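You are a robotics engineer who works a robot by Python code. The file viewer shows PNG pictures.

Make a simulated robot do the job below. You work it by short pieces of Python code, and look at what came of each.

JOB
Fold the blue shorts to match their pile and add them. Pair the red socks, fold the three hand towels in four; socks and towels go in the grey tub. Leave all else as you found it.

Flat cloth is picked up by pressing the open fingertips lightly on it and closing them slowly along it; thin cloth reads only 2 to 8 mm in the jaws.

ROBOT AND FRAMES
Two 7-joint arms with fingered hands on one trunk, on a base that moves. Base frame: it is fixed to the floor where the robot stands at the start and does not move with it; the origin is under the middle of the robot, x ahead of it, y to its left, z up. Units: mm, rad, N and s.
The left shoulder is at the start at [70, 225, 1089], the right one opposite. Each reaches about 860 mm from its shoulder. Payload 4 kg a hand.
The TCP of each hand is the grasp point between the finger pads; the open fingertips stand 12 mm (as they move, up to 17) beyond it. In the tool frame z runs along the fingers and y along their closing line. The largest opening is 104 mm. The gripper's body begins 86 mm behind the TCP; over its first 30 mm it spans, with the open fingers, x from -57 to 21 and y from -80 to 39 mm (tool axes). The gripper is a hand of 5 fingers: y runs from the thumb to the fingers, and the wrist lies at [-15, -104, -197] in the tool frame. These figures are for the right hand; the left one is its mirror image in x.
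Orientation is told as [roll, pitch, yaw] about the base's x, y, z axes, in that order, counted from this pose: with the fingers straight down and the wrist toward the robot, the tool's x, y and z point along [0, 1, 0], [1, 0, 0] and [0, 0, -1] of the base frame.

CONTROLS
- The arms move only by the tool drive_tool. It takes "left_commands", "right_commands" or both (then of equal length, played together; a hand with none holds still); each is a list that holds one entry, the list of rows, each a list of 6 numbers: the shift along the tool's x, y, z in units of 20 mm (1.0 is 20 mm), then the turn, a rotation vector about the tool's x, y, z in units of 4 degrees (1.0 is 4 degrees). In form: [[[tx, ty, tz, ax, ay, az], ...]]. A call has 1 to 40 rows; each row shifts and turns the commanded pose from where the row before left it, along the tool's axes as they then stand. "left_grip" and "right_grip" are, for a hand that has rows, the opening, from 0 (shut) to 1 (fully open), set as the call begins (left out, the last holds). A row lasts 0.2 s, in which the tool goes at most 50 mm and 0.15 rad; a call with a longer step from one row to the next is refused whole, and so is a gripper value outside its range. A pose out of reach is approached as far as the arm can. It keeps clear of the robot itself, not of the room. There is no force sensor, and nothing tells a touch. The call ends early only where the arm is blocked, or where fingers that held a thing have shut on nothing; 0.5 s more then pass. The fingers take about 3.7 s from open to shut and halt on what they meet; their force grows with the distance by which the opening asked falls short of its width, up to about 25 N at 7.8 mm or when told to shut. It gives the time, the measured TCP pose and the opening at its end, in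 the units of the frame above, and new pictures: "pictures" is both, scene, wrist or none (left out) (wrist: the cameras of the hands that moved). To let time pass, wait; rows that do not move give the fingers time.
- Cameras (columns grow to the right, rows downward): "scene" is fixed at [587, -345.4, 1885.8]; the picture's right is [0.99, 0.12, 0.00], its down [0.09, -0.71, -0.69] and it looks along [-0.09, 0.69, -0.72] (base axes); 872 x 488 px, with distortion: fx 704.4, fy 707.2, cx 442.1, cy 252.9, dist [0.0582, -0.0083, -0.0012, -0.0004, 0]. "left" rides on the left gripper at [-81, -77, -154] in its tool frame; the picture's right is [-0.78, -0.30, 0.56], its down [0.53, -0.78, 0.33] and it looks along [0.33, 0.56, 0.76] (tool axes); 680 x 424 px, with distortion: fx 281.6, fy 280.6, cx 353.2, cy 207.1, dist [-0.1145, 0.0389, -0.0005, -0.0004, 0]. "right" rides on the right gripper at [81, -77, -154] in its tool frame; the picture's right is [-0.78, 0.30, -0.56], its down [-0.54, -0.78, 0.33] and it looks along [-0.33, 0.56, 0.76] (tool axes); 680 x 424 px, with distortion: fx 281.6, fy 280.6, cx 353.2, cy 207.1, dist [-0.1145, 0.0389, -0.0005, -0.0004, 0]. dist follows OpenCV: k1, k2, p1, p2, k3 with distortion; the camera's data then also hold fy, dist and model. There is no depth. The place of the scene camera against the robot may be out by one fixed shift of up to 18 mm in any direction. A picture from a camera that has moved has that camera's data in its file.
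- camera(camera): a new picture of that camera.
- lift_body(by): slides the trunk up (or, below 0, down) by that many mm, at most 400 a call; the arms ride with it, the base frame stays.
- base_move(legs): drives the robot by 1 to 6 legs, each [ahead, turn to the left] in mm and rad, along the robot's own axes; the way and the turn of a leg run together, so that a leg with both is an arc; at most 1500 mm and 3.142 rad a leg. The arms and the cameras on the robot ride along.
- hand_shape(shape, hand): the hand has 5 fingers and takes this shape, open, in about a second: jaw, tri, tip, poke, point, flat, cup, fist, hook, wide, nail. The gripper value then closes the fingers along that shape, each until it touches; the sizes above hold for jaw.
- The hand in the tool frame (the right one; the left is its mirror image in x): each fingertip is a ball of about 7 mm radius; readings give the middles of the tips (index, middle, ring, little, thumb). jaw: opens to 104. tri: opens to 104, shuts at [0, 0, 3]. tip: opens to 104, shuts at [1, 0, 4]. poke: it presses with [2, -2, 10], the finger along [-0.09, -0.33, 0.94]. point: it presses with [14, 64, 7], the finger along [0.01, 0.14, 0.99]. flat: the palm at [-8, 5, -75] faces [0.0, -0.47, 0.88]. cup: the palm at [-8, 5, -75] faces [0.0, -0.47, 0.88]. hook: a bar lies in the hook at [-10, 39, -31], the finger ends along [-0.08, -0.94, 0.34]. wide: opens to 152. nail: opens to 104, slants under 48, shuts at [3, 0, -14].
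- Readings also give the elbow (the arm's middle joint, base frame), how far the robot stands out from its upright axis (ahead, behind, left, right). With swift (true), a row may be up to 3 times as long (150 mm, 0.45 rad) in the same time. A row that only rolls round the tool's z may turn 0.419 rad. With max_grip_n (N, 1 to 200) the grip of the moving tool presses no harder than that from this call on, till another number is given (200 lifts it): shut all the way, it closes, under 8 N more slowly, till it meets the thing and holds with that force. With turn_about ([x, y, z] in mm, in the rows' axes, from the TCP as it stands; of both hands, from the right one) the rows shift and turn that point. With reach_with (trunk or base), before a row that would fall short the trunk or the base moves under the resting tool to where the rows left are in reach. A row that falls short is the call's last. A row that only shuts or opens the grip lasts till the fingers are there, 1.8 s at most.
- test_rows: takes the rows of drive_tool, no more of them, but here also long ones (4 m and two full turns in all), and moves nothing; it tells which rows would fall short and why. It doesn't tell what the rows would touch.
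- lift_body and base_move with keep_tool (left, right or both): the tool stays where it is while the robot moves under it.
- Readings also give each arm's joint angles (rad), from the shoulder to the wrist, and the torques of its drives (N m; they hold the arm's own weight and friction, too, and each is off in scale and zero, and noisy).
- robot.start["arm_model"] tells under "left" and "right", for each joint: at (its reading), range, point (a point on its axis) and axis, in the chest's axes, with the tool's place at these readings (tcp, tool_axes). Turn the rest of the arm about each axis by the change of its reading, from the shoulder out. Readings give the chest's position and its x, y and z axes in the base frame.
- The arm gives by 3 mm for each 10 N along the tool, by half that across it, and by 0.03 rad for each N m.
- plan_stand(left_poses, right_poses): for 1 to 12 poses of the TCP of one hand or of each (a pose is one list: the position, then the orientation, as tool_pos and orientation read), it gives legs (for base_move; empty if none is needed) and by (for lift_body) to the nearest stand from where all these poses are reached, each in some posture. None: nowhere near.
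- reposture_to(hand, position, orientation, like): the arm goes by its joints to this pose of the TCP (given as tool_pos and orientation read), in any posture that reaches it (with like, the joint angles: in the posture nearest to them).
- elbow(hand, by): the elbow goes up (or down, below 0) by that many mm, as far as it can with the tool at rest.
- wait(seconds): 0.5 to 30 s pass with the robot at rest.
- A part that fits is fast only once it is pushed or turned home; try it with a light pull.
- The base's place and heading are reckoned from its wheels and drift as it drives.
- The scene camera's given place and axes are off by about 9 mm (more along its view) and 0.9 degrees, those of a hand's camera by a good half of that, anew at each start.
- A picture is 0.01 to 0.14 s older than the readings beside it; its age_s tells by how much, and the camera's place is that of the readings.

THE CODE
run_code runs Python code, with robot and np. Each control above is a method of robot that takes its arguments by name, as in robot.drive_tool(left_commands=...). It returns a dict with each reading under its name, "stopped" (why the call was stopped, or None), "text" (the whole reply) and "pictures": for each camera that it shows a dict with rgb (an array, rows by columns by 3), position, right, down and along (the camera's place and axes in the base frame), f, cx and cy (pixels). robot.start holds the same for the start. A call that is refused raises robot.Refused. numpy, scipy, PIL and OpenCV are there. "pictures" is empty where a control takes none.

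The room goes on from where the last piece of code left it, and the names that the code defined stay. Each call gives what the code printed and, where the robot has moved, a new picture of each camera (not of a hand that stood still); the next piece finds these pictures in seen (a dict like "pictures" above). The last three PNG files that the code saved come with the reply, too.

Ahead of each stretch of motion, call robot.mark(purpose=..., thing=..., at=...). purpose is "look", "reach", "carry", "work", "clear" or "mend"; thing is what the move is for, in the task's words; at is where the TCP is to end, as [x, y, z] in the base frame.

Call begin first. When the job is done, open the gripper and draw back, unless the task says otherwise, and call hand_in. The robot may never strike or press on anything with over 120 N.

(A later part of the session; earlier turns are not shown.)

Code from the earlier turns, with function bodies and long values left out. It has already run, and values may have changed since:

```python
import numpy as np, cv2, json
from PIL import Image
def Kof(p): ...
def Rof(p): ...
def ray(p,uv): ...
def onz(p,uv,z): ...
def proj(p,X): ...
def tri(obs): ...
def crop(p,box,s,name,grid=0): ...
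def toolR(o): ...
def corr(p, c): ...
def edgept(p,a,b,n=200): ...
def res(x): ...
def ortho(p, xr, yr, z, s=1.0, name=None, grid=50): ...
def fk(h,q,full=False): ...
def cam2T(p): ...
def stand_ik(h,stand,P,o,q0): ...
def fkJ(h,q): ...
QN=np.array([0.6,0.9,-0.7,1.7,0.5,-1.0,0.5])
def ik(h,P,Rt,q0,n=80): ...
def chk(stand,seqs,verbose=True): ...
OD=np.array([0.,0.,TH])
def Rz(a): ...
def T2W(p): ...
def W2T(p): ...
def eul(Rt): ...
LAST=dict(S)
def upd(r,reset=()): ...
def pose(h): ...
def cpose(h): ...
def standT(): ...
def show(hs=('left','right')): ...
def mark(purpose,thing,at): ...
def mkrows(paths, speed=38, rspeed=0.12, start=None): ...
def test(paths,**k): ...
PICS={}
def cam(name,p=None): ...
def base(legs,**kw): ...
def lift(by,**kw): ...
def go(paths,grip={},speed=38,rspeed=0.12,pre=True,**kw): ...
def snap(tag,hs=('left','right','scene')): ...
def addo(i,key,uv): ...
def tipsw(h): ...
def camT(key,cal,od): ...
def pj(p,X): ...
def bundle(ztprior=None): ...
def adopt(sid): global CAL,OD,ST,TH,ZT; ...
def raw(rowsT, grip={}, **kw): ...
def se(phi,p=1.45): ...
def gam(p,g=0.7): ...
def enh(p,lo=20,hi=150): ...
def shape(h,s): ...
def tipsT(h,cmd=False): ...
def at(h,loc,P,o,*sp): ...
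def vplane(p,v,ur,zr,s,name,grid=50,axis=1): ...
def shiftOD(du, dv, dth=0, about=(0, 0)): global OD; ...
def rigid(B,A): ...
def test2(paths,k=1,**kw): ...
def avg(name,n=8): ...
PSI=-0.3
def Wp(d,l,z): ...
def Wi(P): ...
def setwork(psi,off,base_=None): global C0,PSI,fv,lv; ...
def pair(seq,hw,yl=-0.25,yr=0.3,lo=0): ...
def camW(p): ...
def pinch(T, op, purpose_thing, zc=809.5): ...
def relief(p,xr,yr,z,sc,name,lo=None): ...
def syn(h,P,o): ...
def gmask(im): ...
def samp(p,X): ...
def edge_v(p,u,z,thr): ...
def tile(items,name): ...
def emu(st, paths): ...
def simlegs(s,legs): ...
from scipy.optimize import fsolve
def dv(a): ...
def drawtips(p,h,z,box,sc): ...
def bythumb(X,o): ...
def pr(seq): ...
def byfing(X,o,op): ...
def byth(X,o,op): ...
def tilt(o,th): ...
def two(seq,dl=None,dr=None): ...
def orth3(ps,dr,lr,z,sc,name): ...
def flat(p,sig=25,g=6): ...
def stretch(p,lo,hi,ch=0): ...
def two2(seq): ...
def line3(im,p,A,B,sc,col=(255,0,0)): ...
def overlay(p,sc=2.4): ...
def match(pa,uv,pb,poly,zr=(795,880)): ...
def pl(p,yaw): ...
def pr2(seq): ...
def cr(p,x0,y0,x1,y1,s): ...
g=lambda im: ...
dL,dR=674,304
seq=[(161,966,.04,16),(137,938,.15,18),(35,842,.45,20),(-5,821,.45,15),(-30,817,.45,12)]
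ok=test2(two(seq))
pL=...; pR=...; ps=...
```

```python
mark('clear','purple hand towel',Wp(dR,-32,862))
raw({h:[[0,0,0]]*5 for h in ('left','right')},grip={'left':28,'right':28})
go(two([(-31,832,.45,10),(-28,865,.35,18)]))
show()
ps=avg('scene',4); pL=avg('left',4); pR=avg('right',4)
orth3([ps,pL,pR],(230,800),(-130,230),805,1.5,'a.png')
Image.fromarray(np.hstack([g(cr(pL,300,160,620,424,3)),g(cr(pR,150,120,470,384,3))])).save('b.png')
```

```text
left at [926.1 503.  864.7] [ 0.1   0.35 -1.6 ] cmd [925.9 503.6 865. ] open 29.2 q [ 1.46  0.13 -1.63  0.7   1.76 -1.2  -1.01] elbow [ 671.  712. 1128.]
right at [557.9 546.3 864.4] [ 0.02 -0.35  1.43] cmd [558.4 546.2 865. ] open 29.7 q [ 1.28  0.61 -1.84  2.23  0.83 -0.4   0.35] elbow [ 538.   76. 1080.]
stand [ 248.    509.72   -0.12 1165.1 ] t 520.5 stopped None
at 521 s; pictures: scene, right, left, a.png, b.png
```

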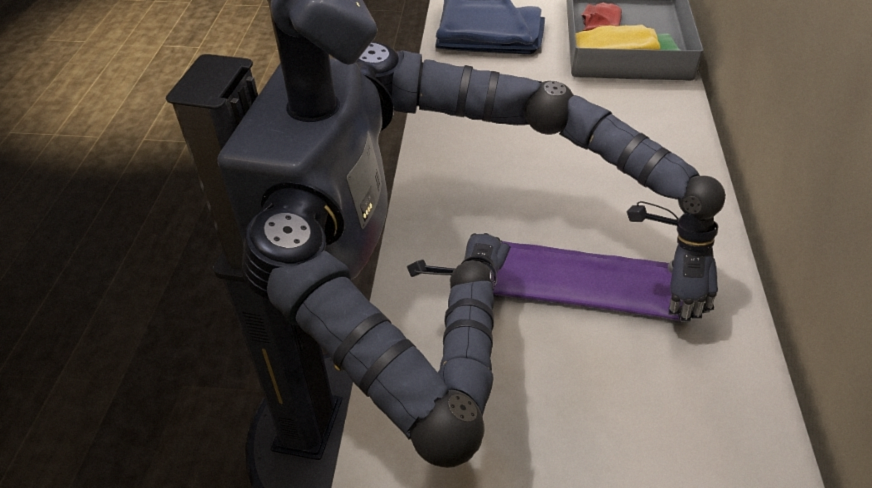

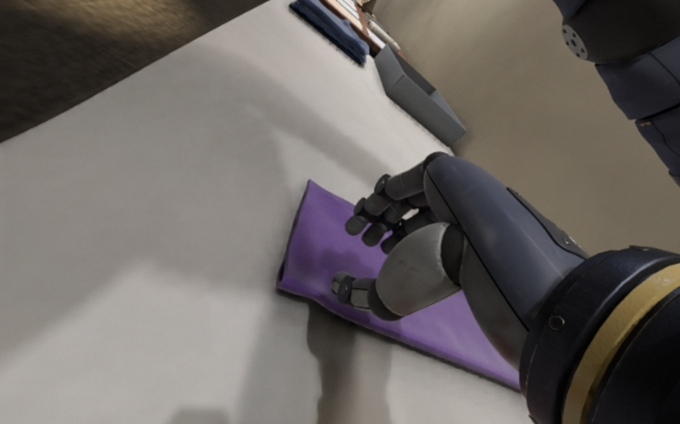

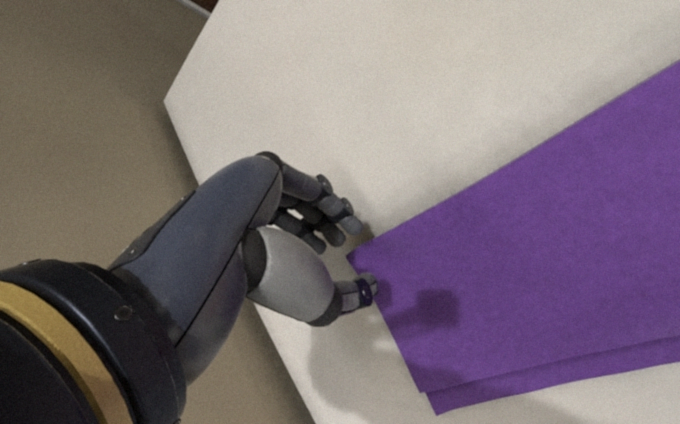

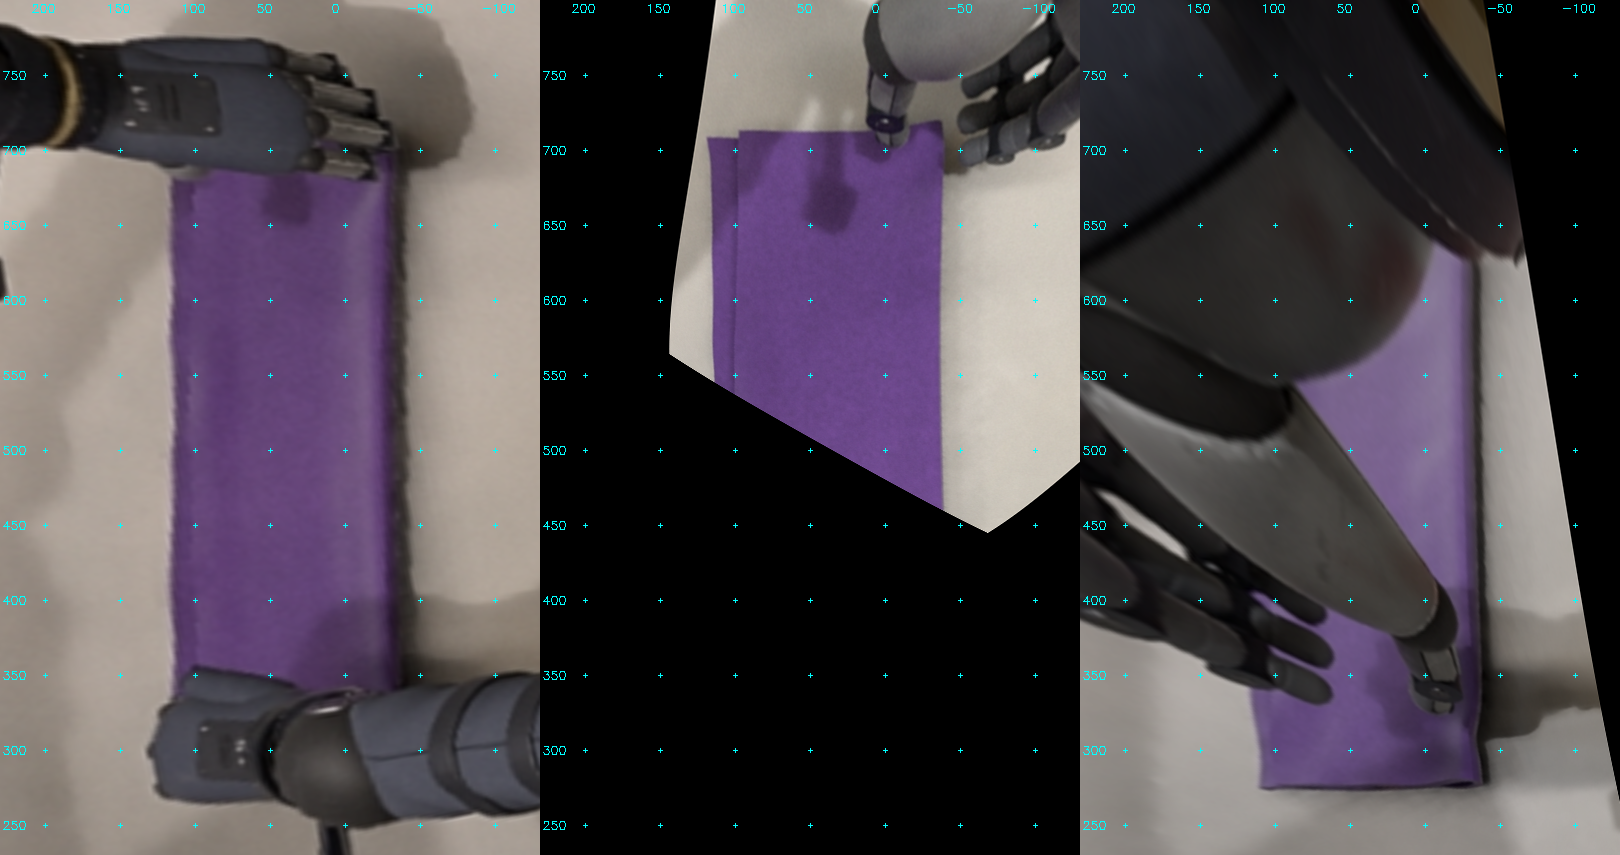

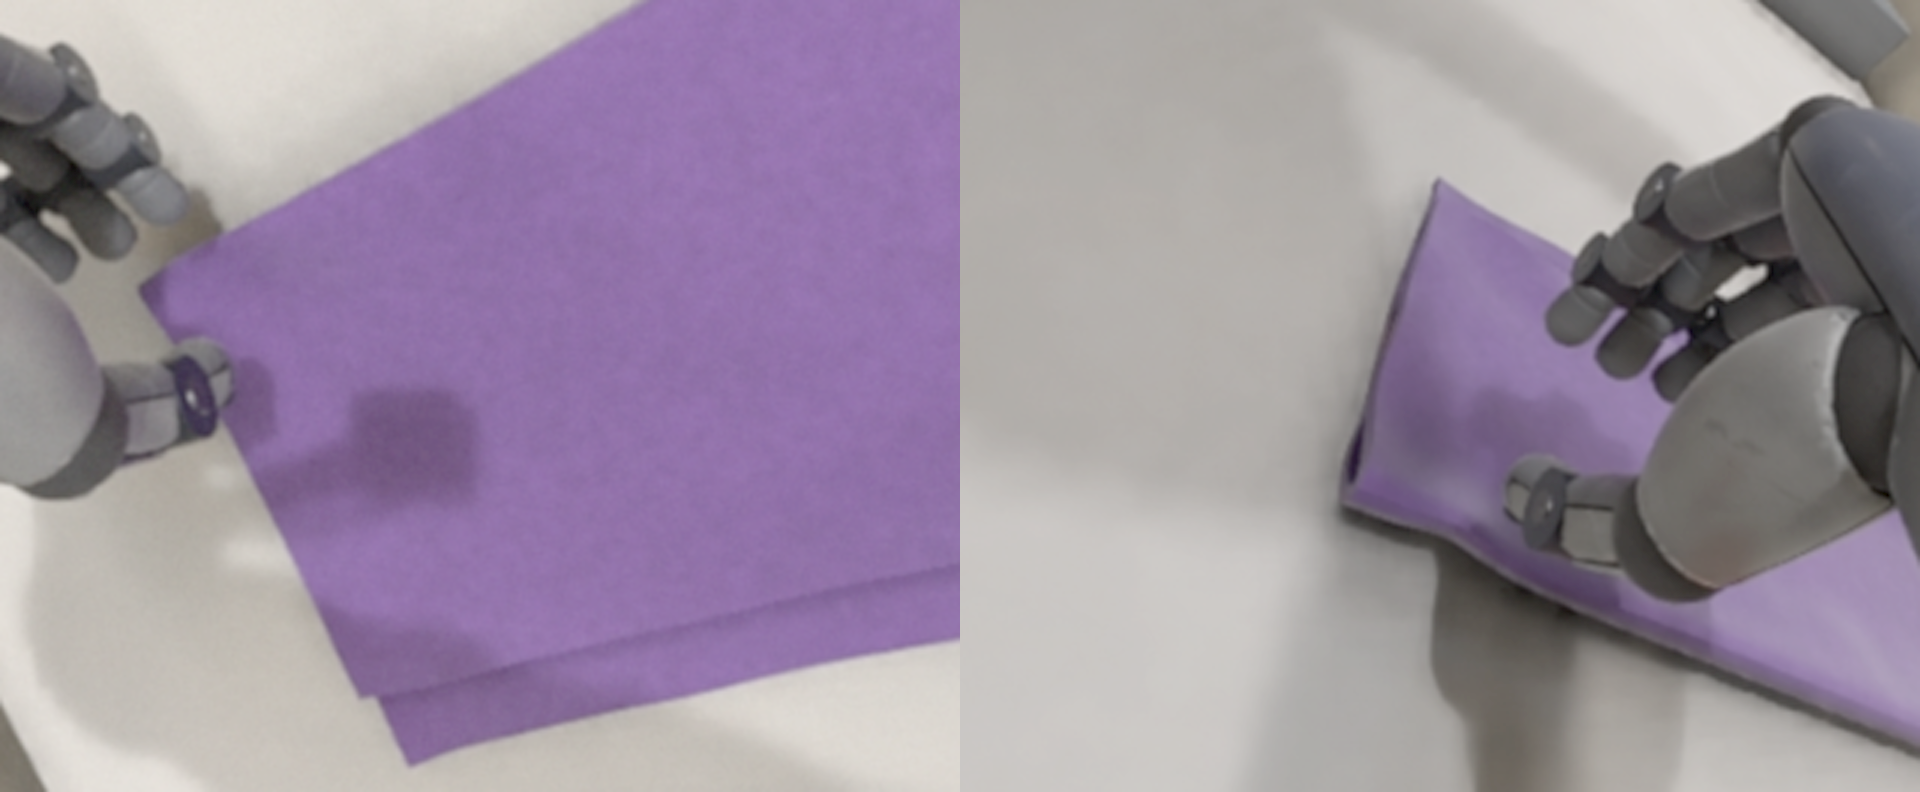

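```python
print(QN); print(list(PICS.keys()) if isinstance(PICS,dict) else len(PICS))
lay=[((900,1680,1135),[0,-0.1,1.55]),((1022,1735,1060),[0,-0.6,1.57]),((1022,1700,985),[0,-0.6,1.57]),((1022,1600,882),[0,-0.45,1.57]),((1022,1550,829),[0,-0.27,1.57]),((1022,1550,950),[0,-0.2,1.57])]
for st in [(222,1330,1.55,1165),(222,1330,1.55,1230),(222,1400,1.55,1200)]:
    print(st); chk(st,{'right':lay})
PM=Wp(500,43,0)
p2={'left':[(Wp(640,60,905),[0.05,0.1,PSI-1.3]),(Wp(520,220,950),[0,0,PSI-0.8]),(Wp(420,260,980),[0,0,PSI-0.5])],
    'right':[(Wp(340,-15,885),[0,-0.25,PSI+1.15]),(Wp(430,20,885),[0,-0.1,PSI+0.5]),(Wp(500,43,862),[0,-0.02,PSI])]}
test2(p2)
```

```text
[ 0.6  0.9 -0.7  1.7  0.5 -1.   0.5]
['pile', 's1', 'g1', 'f1', 'f1b', 'p2', 'h2', 'h3', 'd1', 'k0', 'k1', 'k2', 'k3', 'g0', 'g2', 'g3', 'g4', 'g5', 'g6', 'g7', 'g8', 'g9', 'g10', 'g11', 'g12', 'g13', 'sc', 'blk', 'y0', 'y1', 'y2', 'y3', 'y4', 'y5', 'y6', 'y7', 'y8', 'y9', 'y10', 'y11', 'y12', 'y13', 'y14', 'p0', 'p1', 'p2b', 'p3', 'p4', 'p5']
(222, 1330, 1.55, 1165)
right (900, 1680, 1135) [0, -0.1, 1.55] [ 1.38  1.86 -0.96  1.4   1.86 -1.32 -0.42] 0.0 elbow z 1191
right (1022, 1735, 1060) [0, -0.6, 1.57] [ 2.39  1.73 -2.09  0.8   2.38 -1.03 -1.21] 0.0 elbow z 1132
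right (1022, 1700, 985) [0, -0.6, 1.57] [ 2.58  1.89 -2.22  0.82  2.31 -1.05 -1.32] 0.0 elbow z 1082
right (1022, 1600, 882) [0, -0.45, 1.57] [ 2.57  2.08 -2.1   0.78  2.07 -1.21 -1.42] 0.0 elbow z 1037
right (1022, 1550, 829) [0, -0.27, 1.57] [ 2.57  2.11 -2.1   0.72  1.9  -1.26 -1.44] 0.0 elbow z 1030
right (1022, 1550, 950) [0, -0.2, 1.57] [ 2.17  2.02 -1.76  0.93  1.92 -1.32 -1.16] 0.0 elbow z 1091
(222, 1330, 1.55, 1230)
right (900, 1680, 1135) [0, -0.1, 1.55] [ 1.51  1.92 -1.26  1.48  1.88 -1.15 -0.46] 0.0 elbow z 1241
right (1022, 1735, 1060) [0, -0.6, 1.57] [ 2.62  1.79 -2.43  0.77  2.5  -0.98 -1.36] 0.0 elbow z 1172
right (1022, 1700, 985) [0, -0.6, 1.57] [ 2.83  1.96 -2.44  0.71  2.29 -1.07 -1.46] 0.0 elbow z 1117
right (1022, 1600, 882) [0, -0.45, 1.57] [ 2.8   2.09 -2.29  0.55  2.07 -1.23 -1.62] 0.0 elbow z 1085
right (1022, 1550, 829) [0, -0.27, 1.57] [ 2.84  2.08 -2.3   0.41  1.88 -1.27 -1.67] 0.0 elbow z 1084
right (1022, 1550, 950) [0, -0.2, 1.57] [ 2.37  2.06 -1.97  0.86  1.89 -1.27 -1.27] 0.0 elbow z 1126
(222, 1400, 1.55, 1200)
right (900, 1680, 1135) [0, -0.1, 1.55] [ 1.64  2.05 -1.22  1.54  1.88 -1.33 -0.49] 0.0 elbow z 1197
right (1022, 1735, 1060) [0, -0.6, 1.57] [ 2.44  1.94 -1.93  0.9   2.17 -1.15 -1.21] 0.0 elbow z 1119
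right (1022, 1700, 985) [0, -0.6, 1.57] [ 2.54  2.05 -2.02  0.85  2.17 -1.18 -1.37] 0.0 elbow z 1082
right (1022, 1600, 882) [0, -0.45, 1.57] [ 2.55  2.15 -1.98  0.66  2.02 -1.34 -1.57] 0.0 elbow z 1059
right (1022, 1550, 829) [0, -0.27, 1.57] [ 2.57  2.14 -2.    0.54  1.86 -1.37 -1.64] 0.0 elbow z 1058
right (1022, 1550, 950) [0, -0.2, 1.57] [ 2.21  2.13 -1.72  0.88  1.87 -1.41 -1.3 ] 0.0 elbow z 1103
15 rows: every row is in reach
at 521 s; pictures: scene
```

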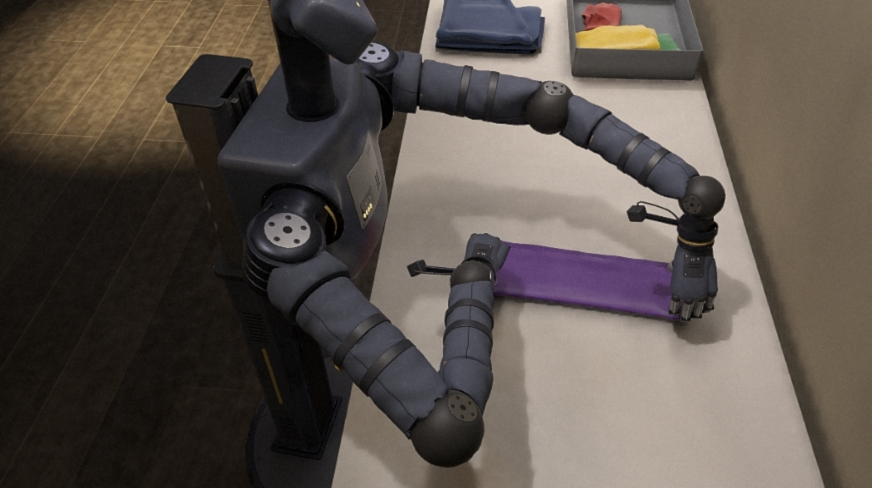

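```python
p2={'left':[(Wp(645,60,905),[0.05,0.1,PSI-1.3]),(Wp(540,220,950),[0,0,PSI-0.8]),(Wp(450,290,980),[0,0,PSI-0.45])],
    'right':[(Wp(340,-15,885),[0,-0.25,PSI+1.15]),(Wp(430,20,885),[0,-0.1,PSI+0.5]),(Wp(500,43,862),[0,-0.02,PSI])]}
mark('reach','purple hand towel',Wp(500,43,862))
go(p2,grip={'right':58})
show()
ps=avg('scene',4); pL=avg('left',4); pR=avg('right',4)
orth3([ps,pL,pR],(230,800),(-130,230),807,1.5,'a.png')
```

```text
left at [741. 845. 980.] [ 0.    0.   -0.57] cmd [740.  845.3 980. ] open 29.2 q [ 1.49  1.62 -1.46  2.04  1.62 -0.96 -0.04] elbow [ 383. 1053. 1168.]
right at [761.5 594.2 859.7] [ 0.   -0.01 -0.11] cmd [761.2 594.2 862. ] open 57.5 q [ 1.12 -0.07 -1.45  1.52  0.46 -1.65  1.47] elbow [ 591.  289. 1027.]
stand [ 248.    509.72   -0.12 1166.3 ] t 524.1 stopped None
at 524 s; pictures: scene, right, left, a.png
```

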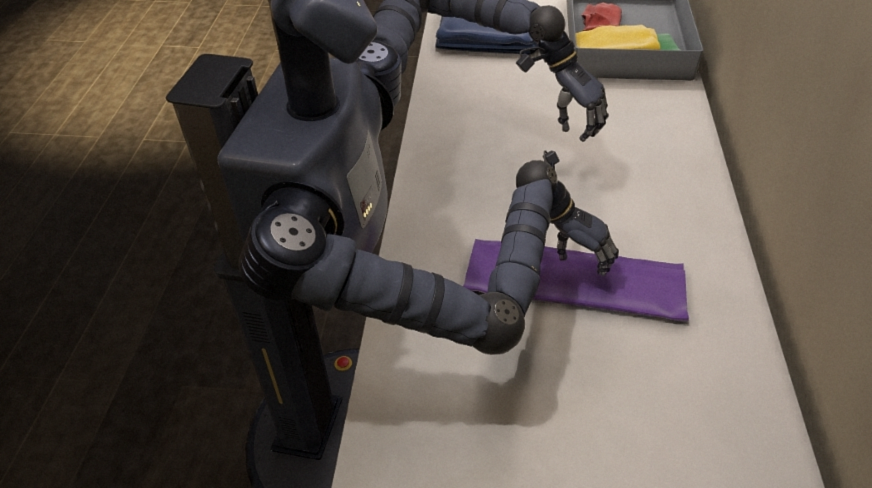

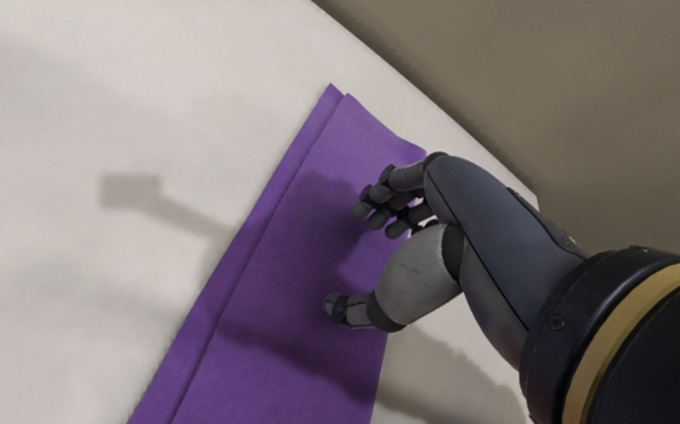

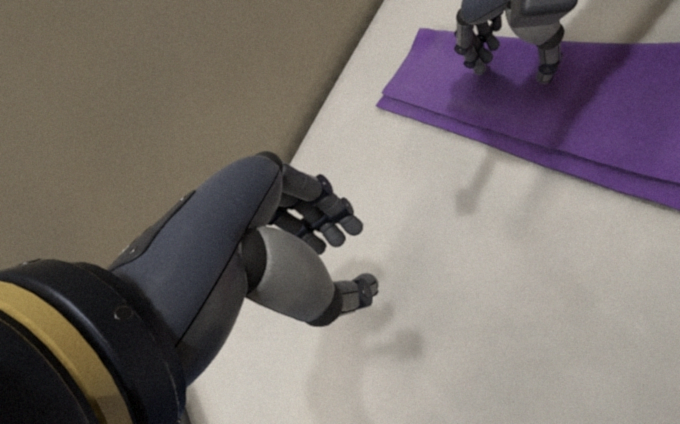

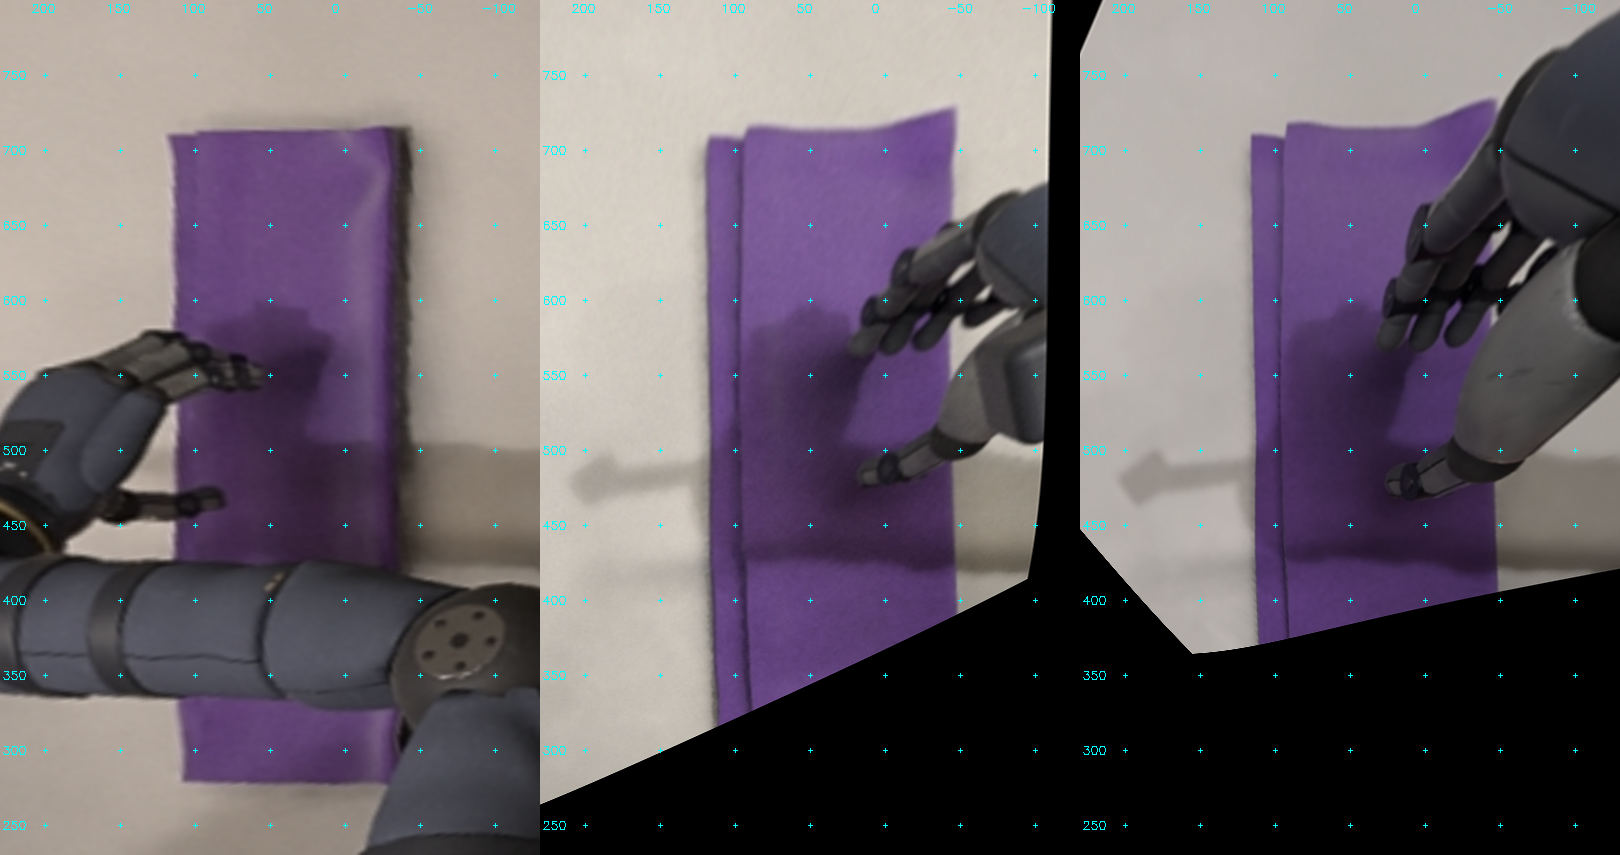

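```python
mark('reach','purple hand towel',Wp(502,39,812.5))
pinch({'right':(Wp(502,39,0),[0,-0.02,PSI])},58,'purple hand towel',zc=812.5)
mark('work','purple hand towel',Wp(502,39,900))
go({'right':[(Wp(502,39,840),[0,-0.02,PSI],9),(Wp(502,39,900),[0,-0.02,PSI],18)]})
show(('right',)); print(np.array(LAST['right_fingertips'])[:,1])
pL=avg('left',4); ps=avg('scene',4)
Image.fromarray(np.hstack([g(cr(pL,360,0,680,220,3)),g(cr(ps,450,170,720,335,4))])).save('b.png')
```

```text
pressed {'right': np.float64(3.6)}
right tips y [  0.4  -1.3  -0.8   1.  -19.9]
right at [762.7 590.6 898.8] [-0.   -0.01 -0.11] cmd [762.8 590.  900. ] open 0.0 q [ 1.3  -0.06 -1.52  1.57  0.64 -1.64  1.56] elbow [ 610.  280. 1080.]
stand [ 248.    509.72   -0.12 1166.9 ] t 532.4 stopped None
[  1.7  -1.9  -0.8   1.  -19. ]
at 533 s; pictures: scene, right
```

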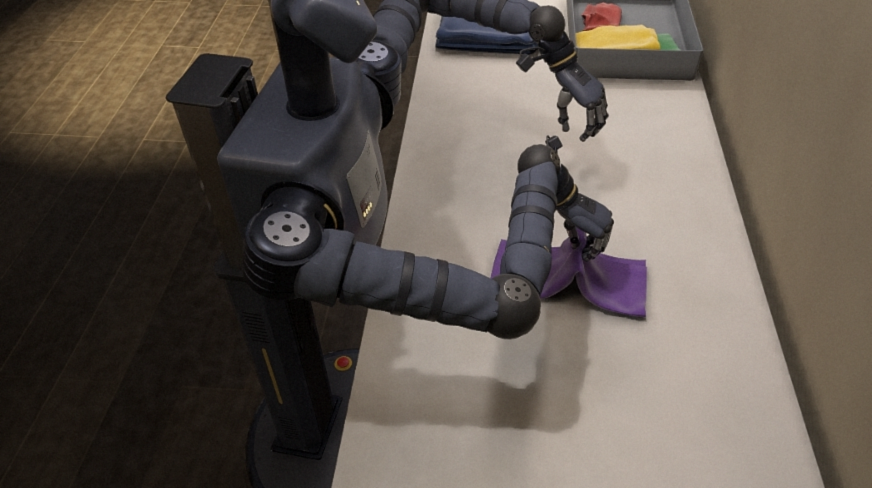

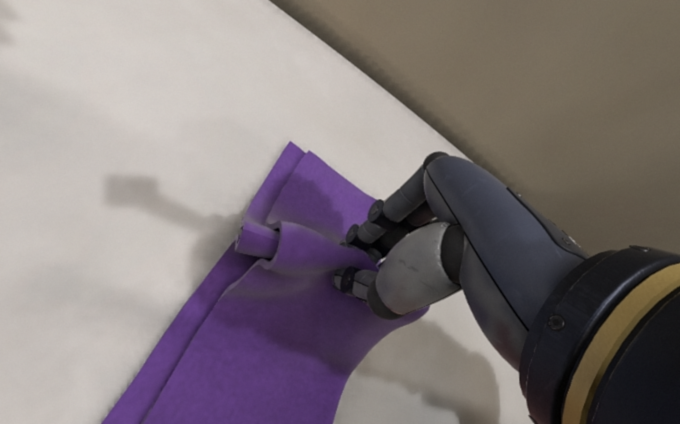

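```python
s=standT()
def RF(x,y,z): return np.array([s[0]+x*np.cos(s[2])-y*np.sin(s[2]), s[1]+x*np.sin(s[2])+y*np.cos(s[2]), z])
p3={'right':[(Wp(502,39,1050),[0,-0.02,PSI],24),(Wp(490,0,1105),[0,-0.05,PSI],24),(RF(430,-260,1135),[0,-0.15,PSI],28),(RF(390,-450,1135),[0,-0.2,PSI],28)]}
if test2(p3):
    mark('carry','purple hand towel',RF(390,-450,1135))
    go(p3)
    show(('right',)); print(np.array(LAST['right_fingertips'])[:,1])
    pL=avg('left',4); ps=avg('scene',4)
    Image.fromarray(np.hstack([g(cr(pL,380,0,680,220,3)),g(cr(ps,380,300,650,488,3.5))[:660]]) if False else g(pL['rgb'])).save('b.png')
```

```text
30 rows: every row is in reach
right at [ 586.1   16.5 1131.9] [-0.   -0.19 -0.11] cmd [ 583.6   17.8 1135. ] open 0.0 q [ 1.8   1.86 -1.23  2.17  1.57 -1.27  0.33] elbow [ 179.  -32. 1153.]
stand [ 248.    509.72   -0.12 1164.1 ] t 539.2 stopped None
[  0.7   0.3   0.2   1.  -17.9]
at 540 s; pictures: scene, right, b.png
```

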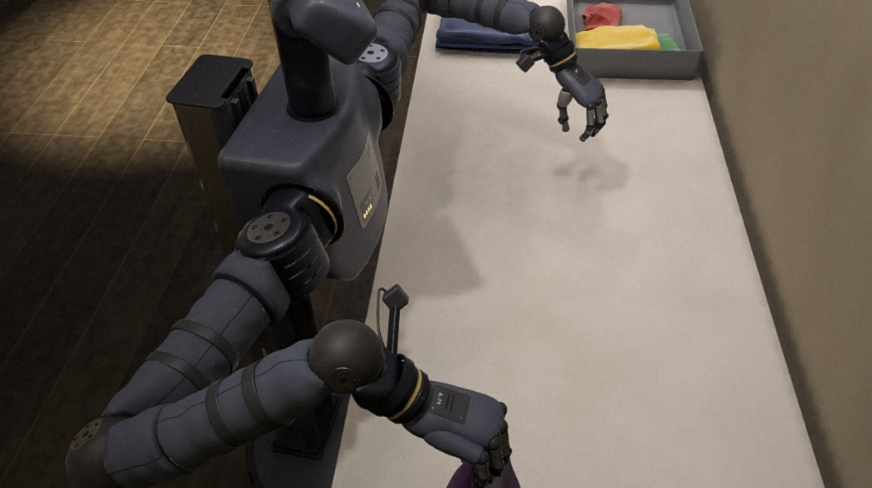

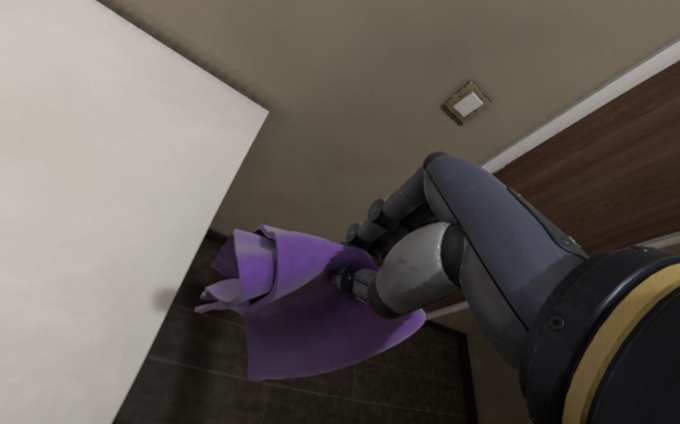

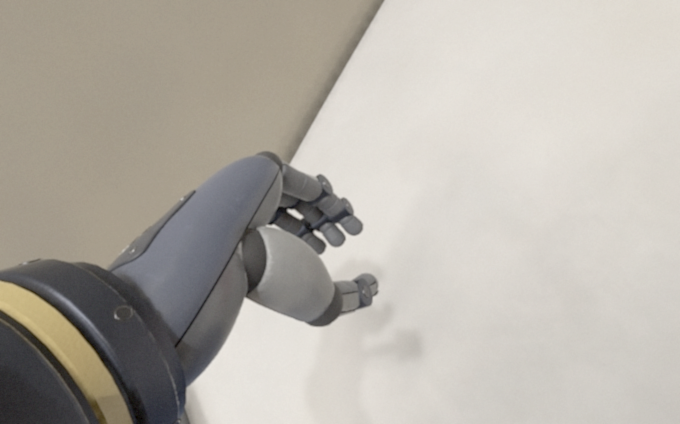

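```python
s=standT()
for tgt in [(222,1340,1.55),(225,1340,1.52),(235,1340,1.5)]:
    f=lambda x: simlegs(s,[[x[0],x[1]],[x[2],0]])[0]-np.array(tgt)
    x=fsolve(f,[-80,1.6,850]); print(tgt,x.round(3),simlegs(s,[[x[0],x[1]],[x[2],0]])[1])
print(LAST.get('reach') or [k for k in LAST.keys()])
```

```text
(222, 1340, 1.55) [-65.82   1.67 868.91] [(204, 471, np.float64(1.55), 275), (222, 1340, np.float64(1.55), 293)]
(225, 1340, 1.52) [-100.04    1.64  889.09] [(180, 452, np.float64(1.52), 248), (225, 1340, np.float64(1.52), 294)]
(235, 1340, 1.5) [-110.87    1.61  895.85] [(172, 446, np.float64(1.5), 239), (235, 1340, np.float64(1.5), 302)]
['stopped', 'text', 'clock', 'left_tool_pos', 'left_orientation', 'left_opening', 'left_shape', 'left_fingertips', 'left_joint angles', 'left_joint torques', 'left_elbow', 'right_tool_pos', 'right_orientation', 'right_opening', 'right_shape', 'right_fingertips', 'right_joint angles', 'right_joint torques', 'right_elbow', 'trunk travel left (down, up)', 'robot x, y, heading', 'stands out', 'chest position', 'chest axes', 'pictures', 'arm_model', 'left hand out of reach, approached as far as the arm can', "left joints allow a turn about the tool's z of", "right joints allow a turn about the tool's z of", 'stopped in leg 1', 'stopped in row 4 (right hand)', 'taken', 'stopped in row 8 (right hand)']
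at 540 s; pictures: none, as the robot has not moved
```

```python
mark('carry','purple hand towel',[695,1700,1135])
base([[-85,1.655]])
s=standT(); print(s.round(3))
f=lambda x: simlegs(s,[[x[0],x[1]]])[0][:2]-np.array([224,1340])
x=fsolve(f,[870,0.0]); e,o=simlegs(s,[x]); print(x,e,o)
if abs(e[2]-1.52)<0.12 and o[0][3]<312:
    base([x]); show()
    ps=avg('scene',4); Image.fromarray(overlay(ps,1.8)).save('a.png')
```

```text
[ 188.61  458.58    1.55 1164.3 ]
[882.19  -0.04] [ 224.   1340.      1.51] [(224, 1340, np.float64(1.51), 292)]
left at [-137.1 1808.7  979. ] [-0.    0.    1.06] cmd [-137.1 1808.7  979. ] open 29.2 q [ 1.5   1.62 -1.46  2.04  1.62 -0.96 -0.04] elbow [-326. 1439. 1166.]
right at [ 698.2 1700.3 1131.7] [-0.   -0.19  1.51] cmd [ 698.2 1700.3 1131.7] open 0.0 q [ 1.8   1.86 -1.23  2.17  1.57 -1.27  0.34] elbow [ 769. 1294. 1154.]
stand [ 223.34 1329.71    1.51 1164.3 ] t 549.5 stopped None
at 550 s; pictures: scene, right, left, a.png
```

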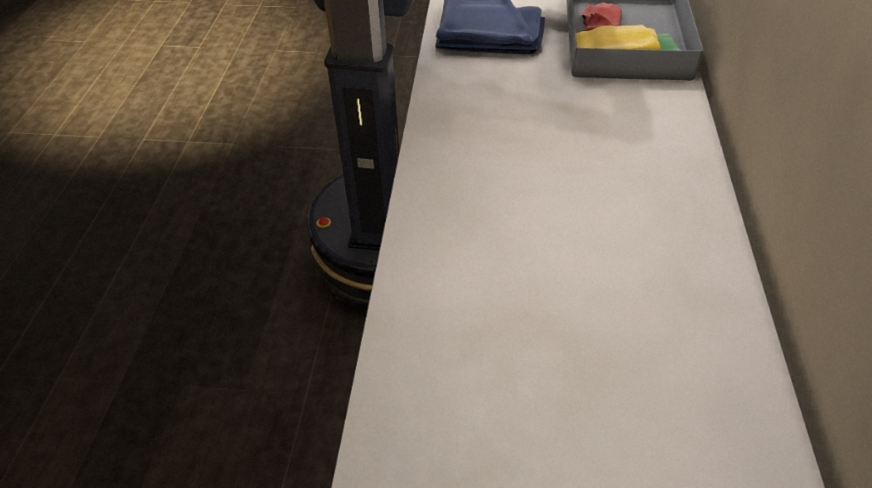

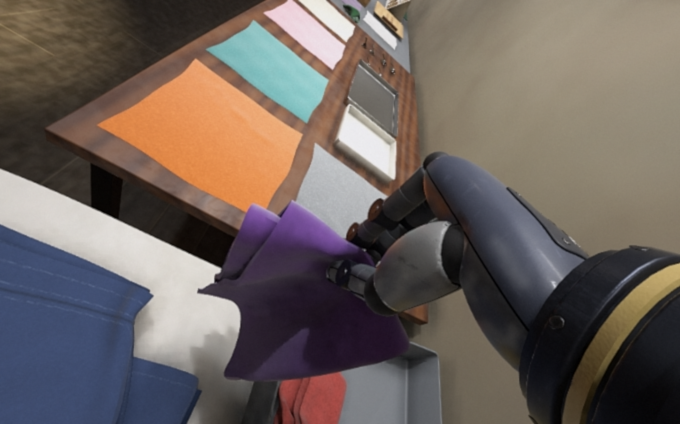

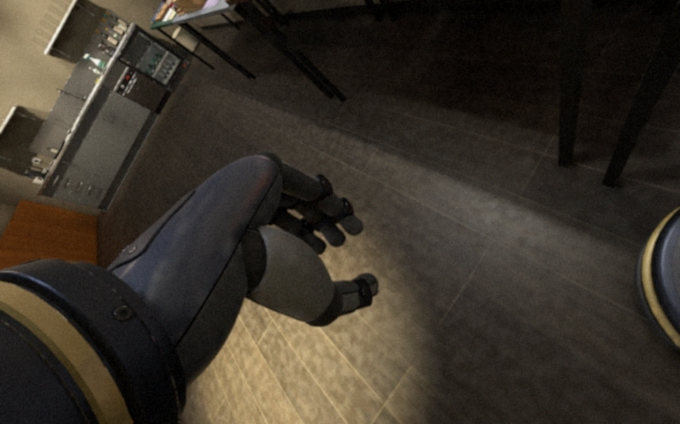

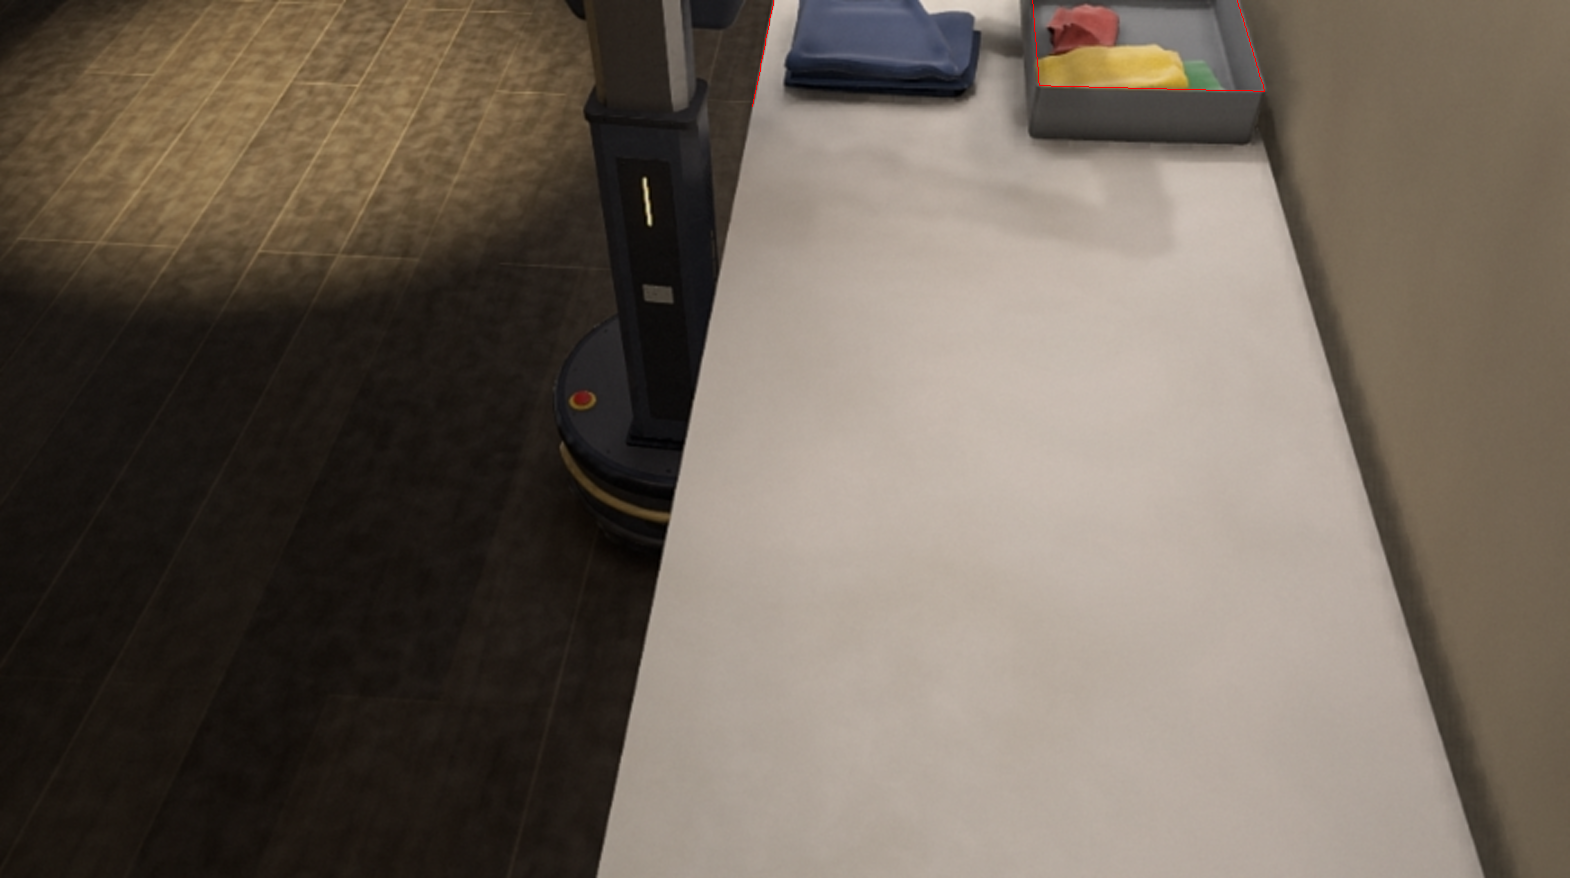

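```python
pR=avg('right',4); PICS['q0']=pR
Image.fromarray(overlay(gam(pR),2.4)).save('a.png')
print(OD)
```

```text
[ 5.04 15.7   0.05]
at 554 s; pictures: a.png
```

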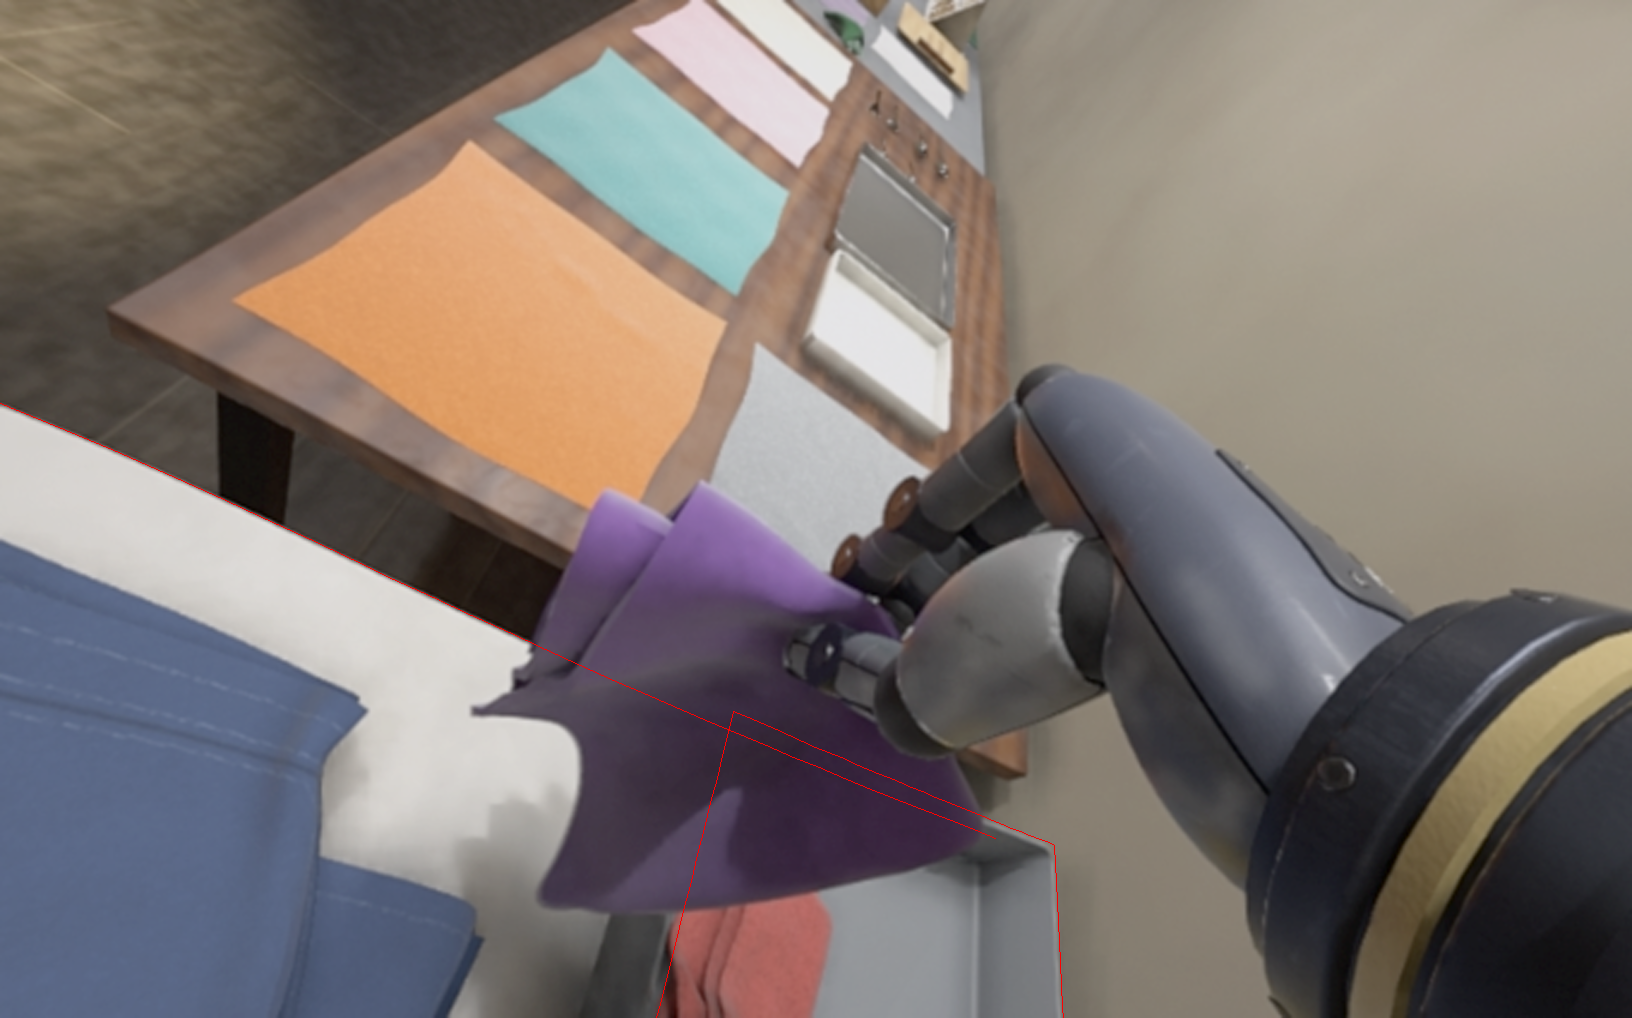

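```python
for uv,z in [((346,387),820),((338,372),820),((340,420),820),((407,365),802),((407,420),802),((438,354),886),((280,385),886)]: print(uv,onz(pR,uv,z).round())
ps=avg('scene',8)
ims=[]
for k in ['y12','y13','y14']:
    v=PICS[k]; print(k,type(v), (v.keys() if isinstance(v,dict) else len(v)))
ortho(ps,(740,1150),(1300,1800),830,2.0,'a.png',50)
ortho(pR,(740,1150),(1300,1850),815,2.0,'b.png',50)
```

```text
(346, 387) [ 932. 1676.  820.]
(338, 372) [ 911. 1696.  820.]
(340, 420) [ 929. 1626.  820.]
(407, 365) [1102. 1754.  802.]
(407, 420) [1105. 1650.  802.]
(438, 354) [1104. 1767.  886.]
(280, 385) [ 780. 1644.  886.]
y12 <class 'dict'> dict_keys(['right', 'scene'])
y13 <class 'dict'> dict_keys(['right', 'scene'])
y14 <class 'dict'> dict_keys(['right', 'scene'])
at 554 s; pictures: a.png, b.png
```

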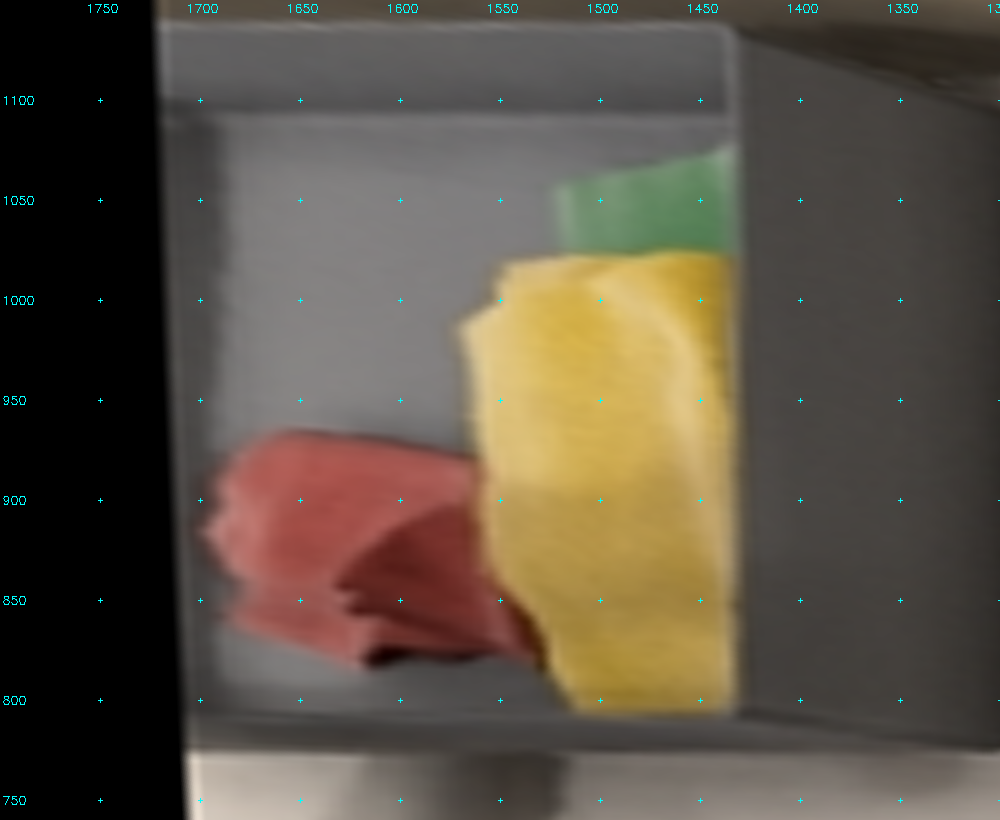

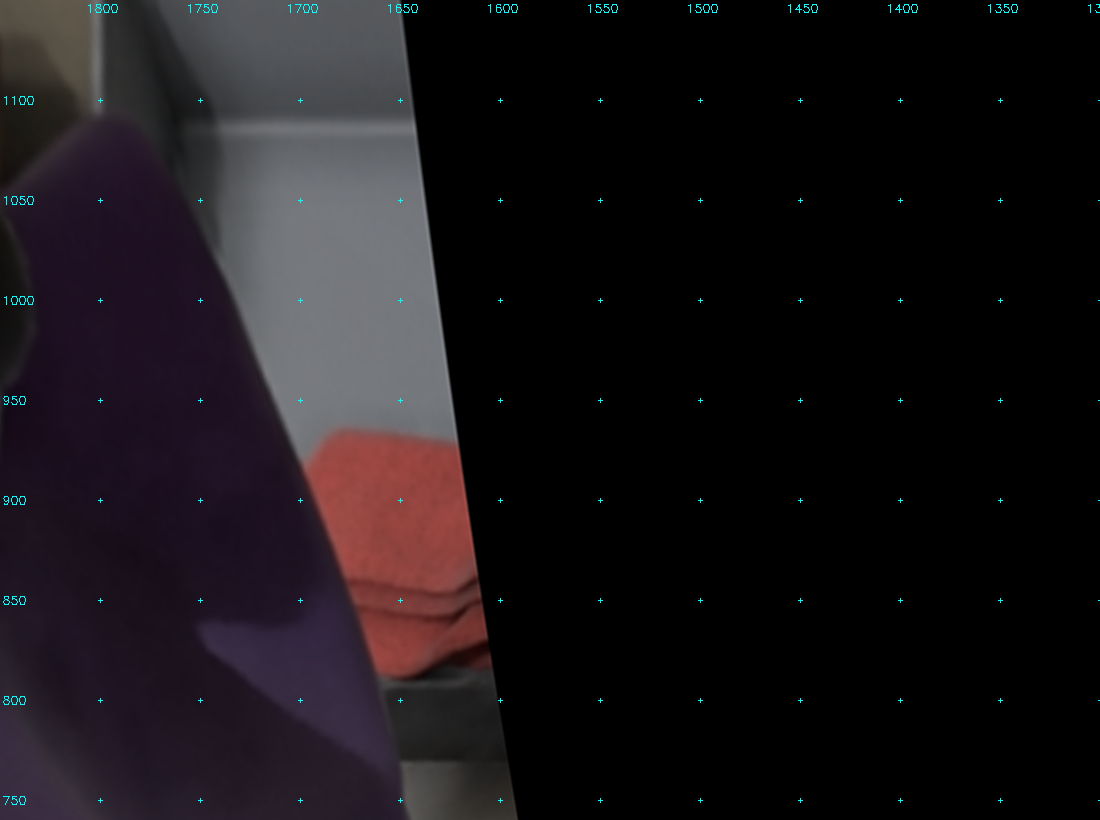

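```python
w1={'right':[((860,1712,1135),[0,-0.3,1.54],28),((1012,1728,1122),[0,-0.45,1.57],22)]}
layp=[((1014,1738,1020),[0,-0.5,1.57],18),((1015,1680,982),[0,-0.55,1.57],16),((1016,1620,932),[0,-0.55,1.57],18),((1016,1565,872),[0,-0.45,1.57],16),((1016,1542,850),[0,-0.27,1.57],12),((1016,1542,950),[0,-0.2,1.57],12)]
if test2({'right':w1['right']+layp}):
    mark('carry','purple hand towel',[1012,1728,1122])
    go(w1); show(('right',))
    pR=avg('right',4); ps=avg('scene',6); PICS['q1']=pR
    Image.fromarray(overlay(gam(pR),2.4)).save('a.png')
    Image.fromarray(g(cr(ps,540,0,740,100,6))).save('b.png')
```

```text
45 rows: every row is in reach
right at [1011.  1726.6 1122.3] [ 0.   -0.45  1.57] cmd [1012. 1728. 1122.] open 0.0 q [ 1.83  1.62 -1.4   0.84  2.12 -1.16 -0.94] elbow [ 783. 1373. 1168.]
stand [ 223.33 1329.31    1.51 1163.6 ] t 557.7 stopped None
at 559 s; pictures: scene, right, a.png, b.png
```

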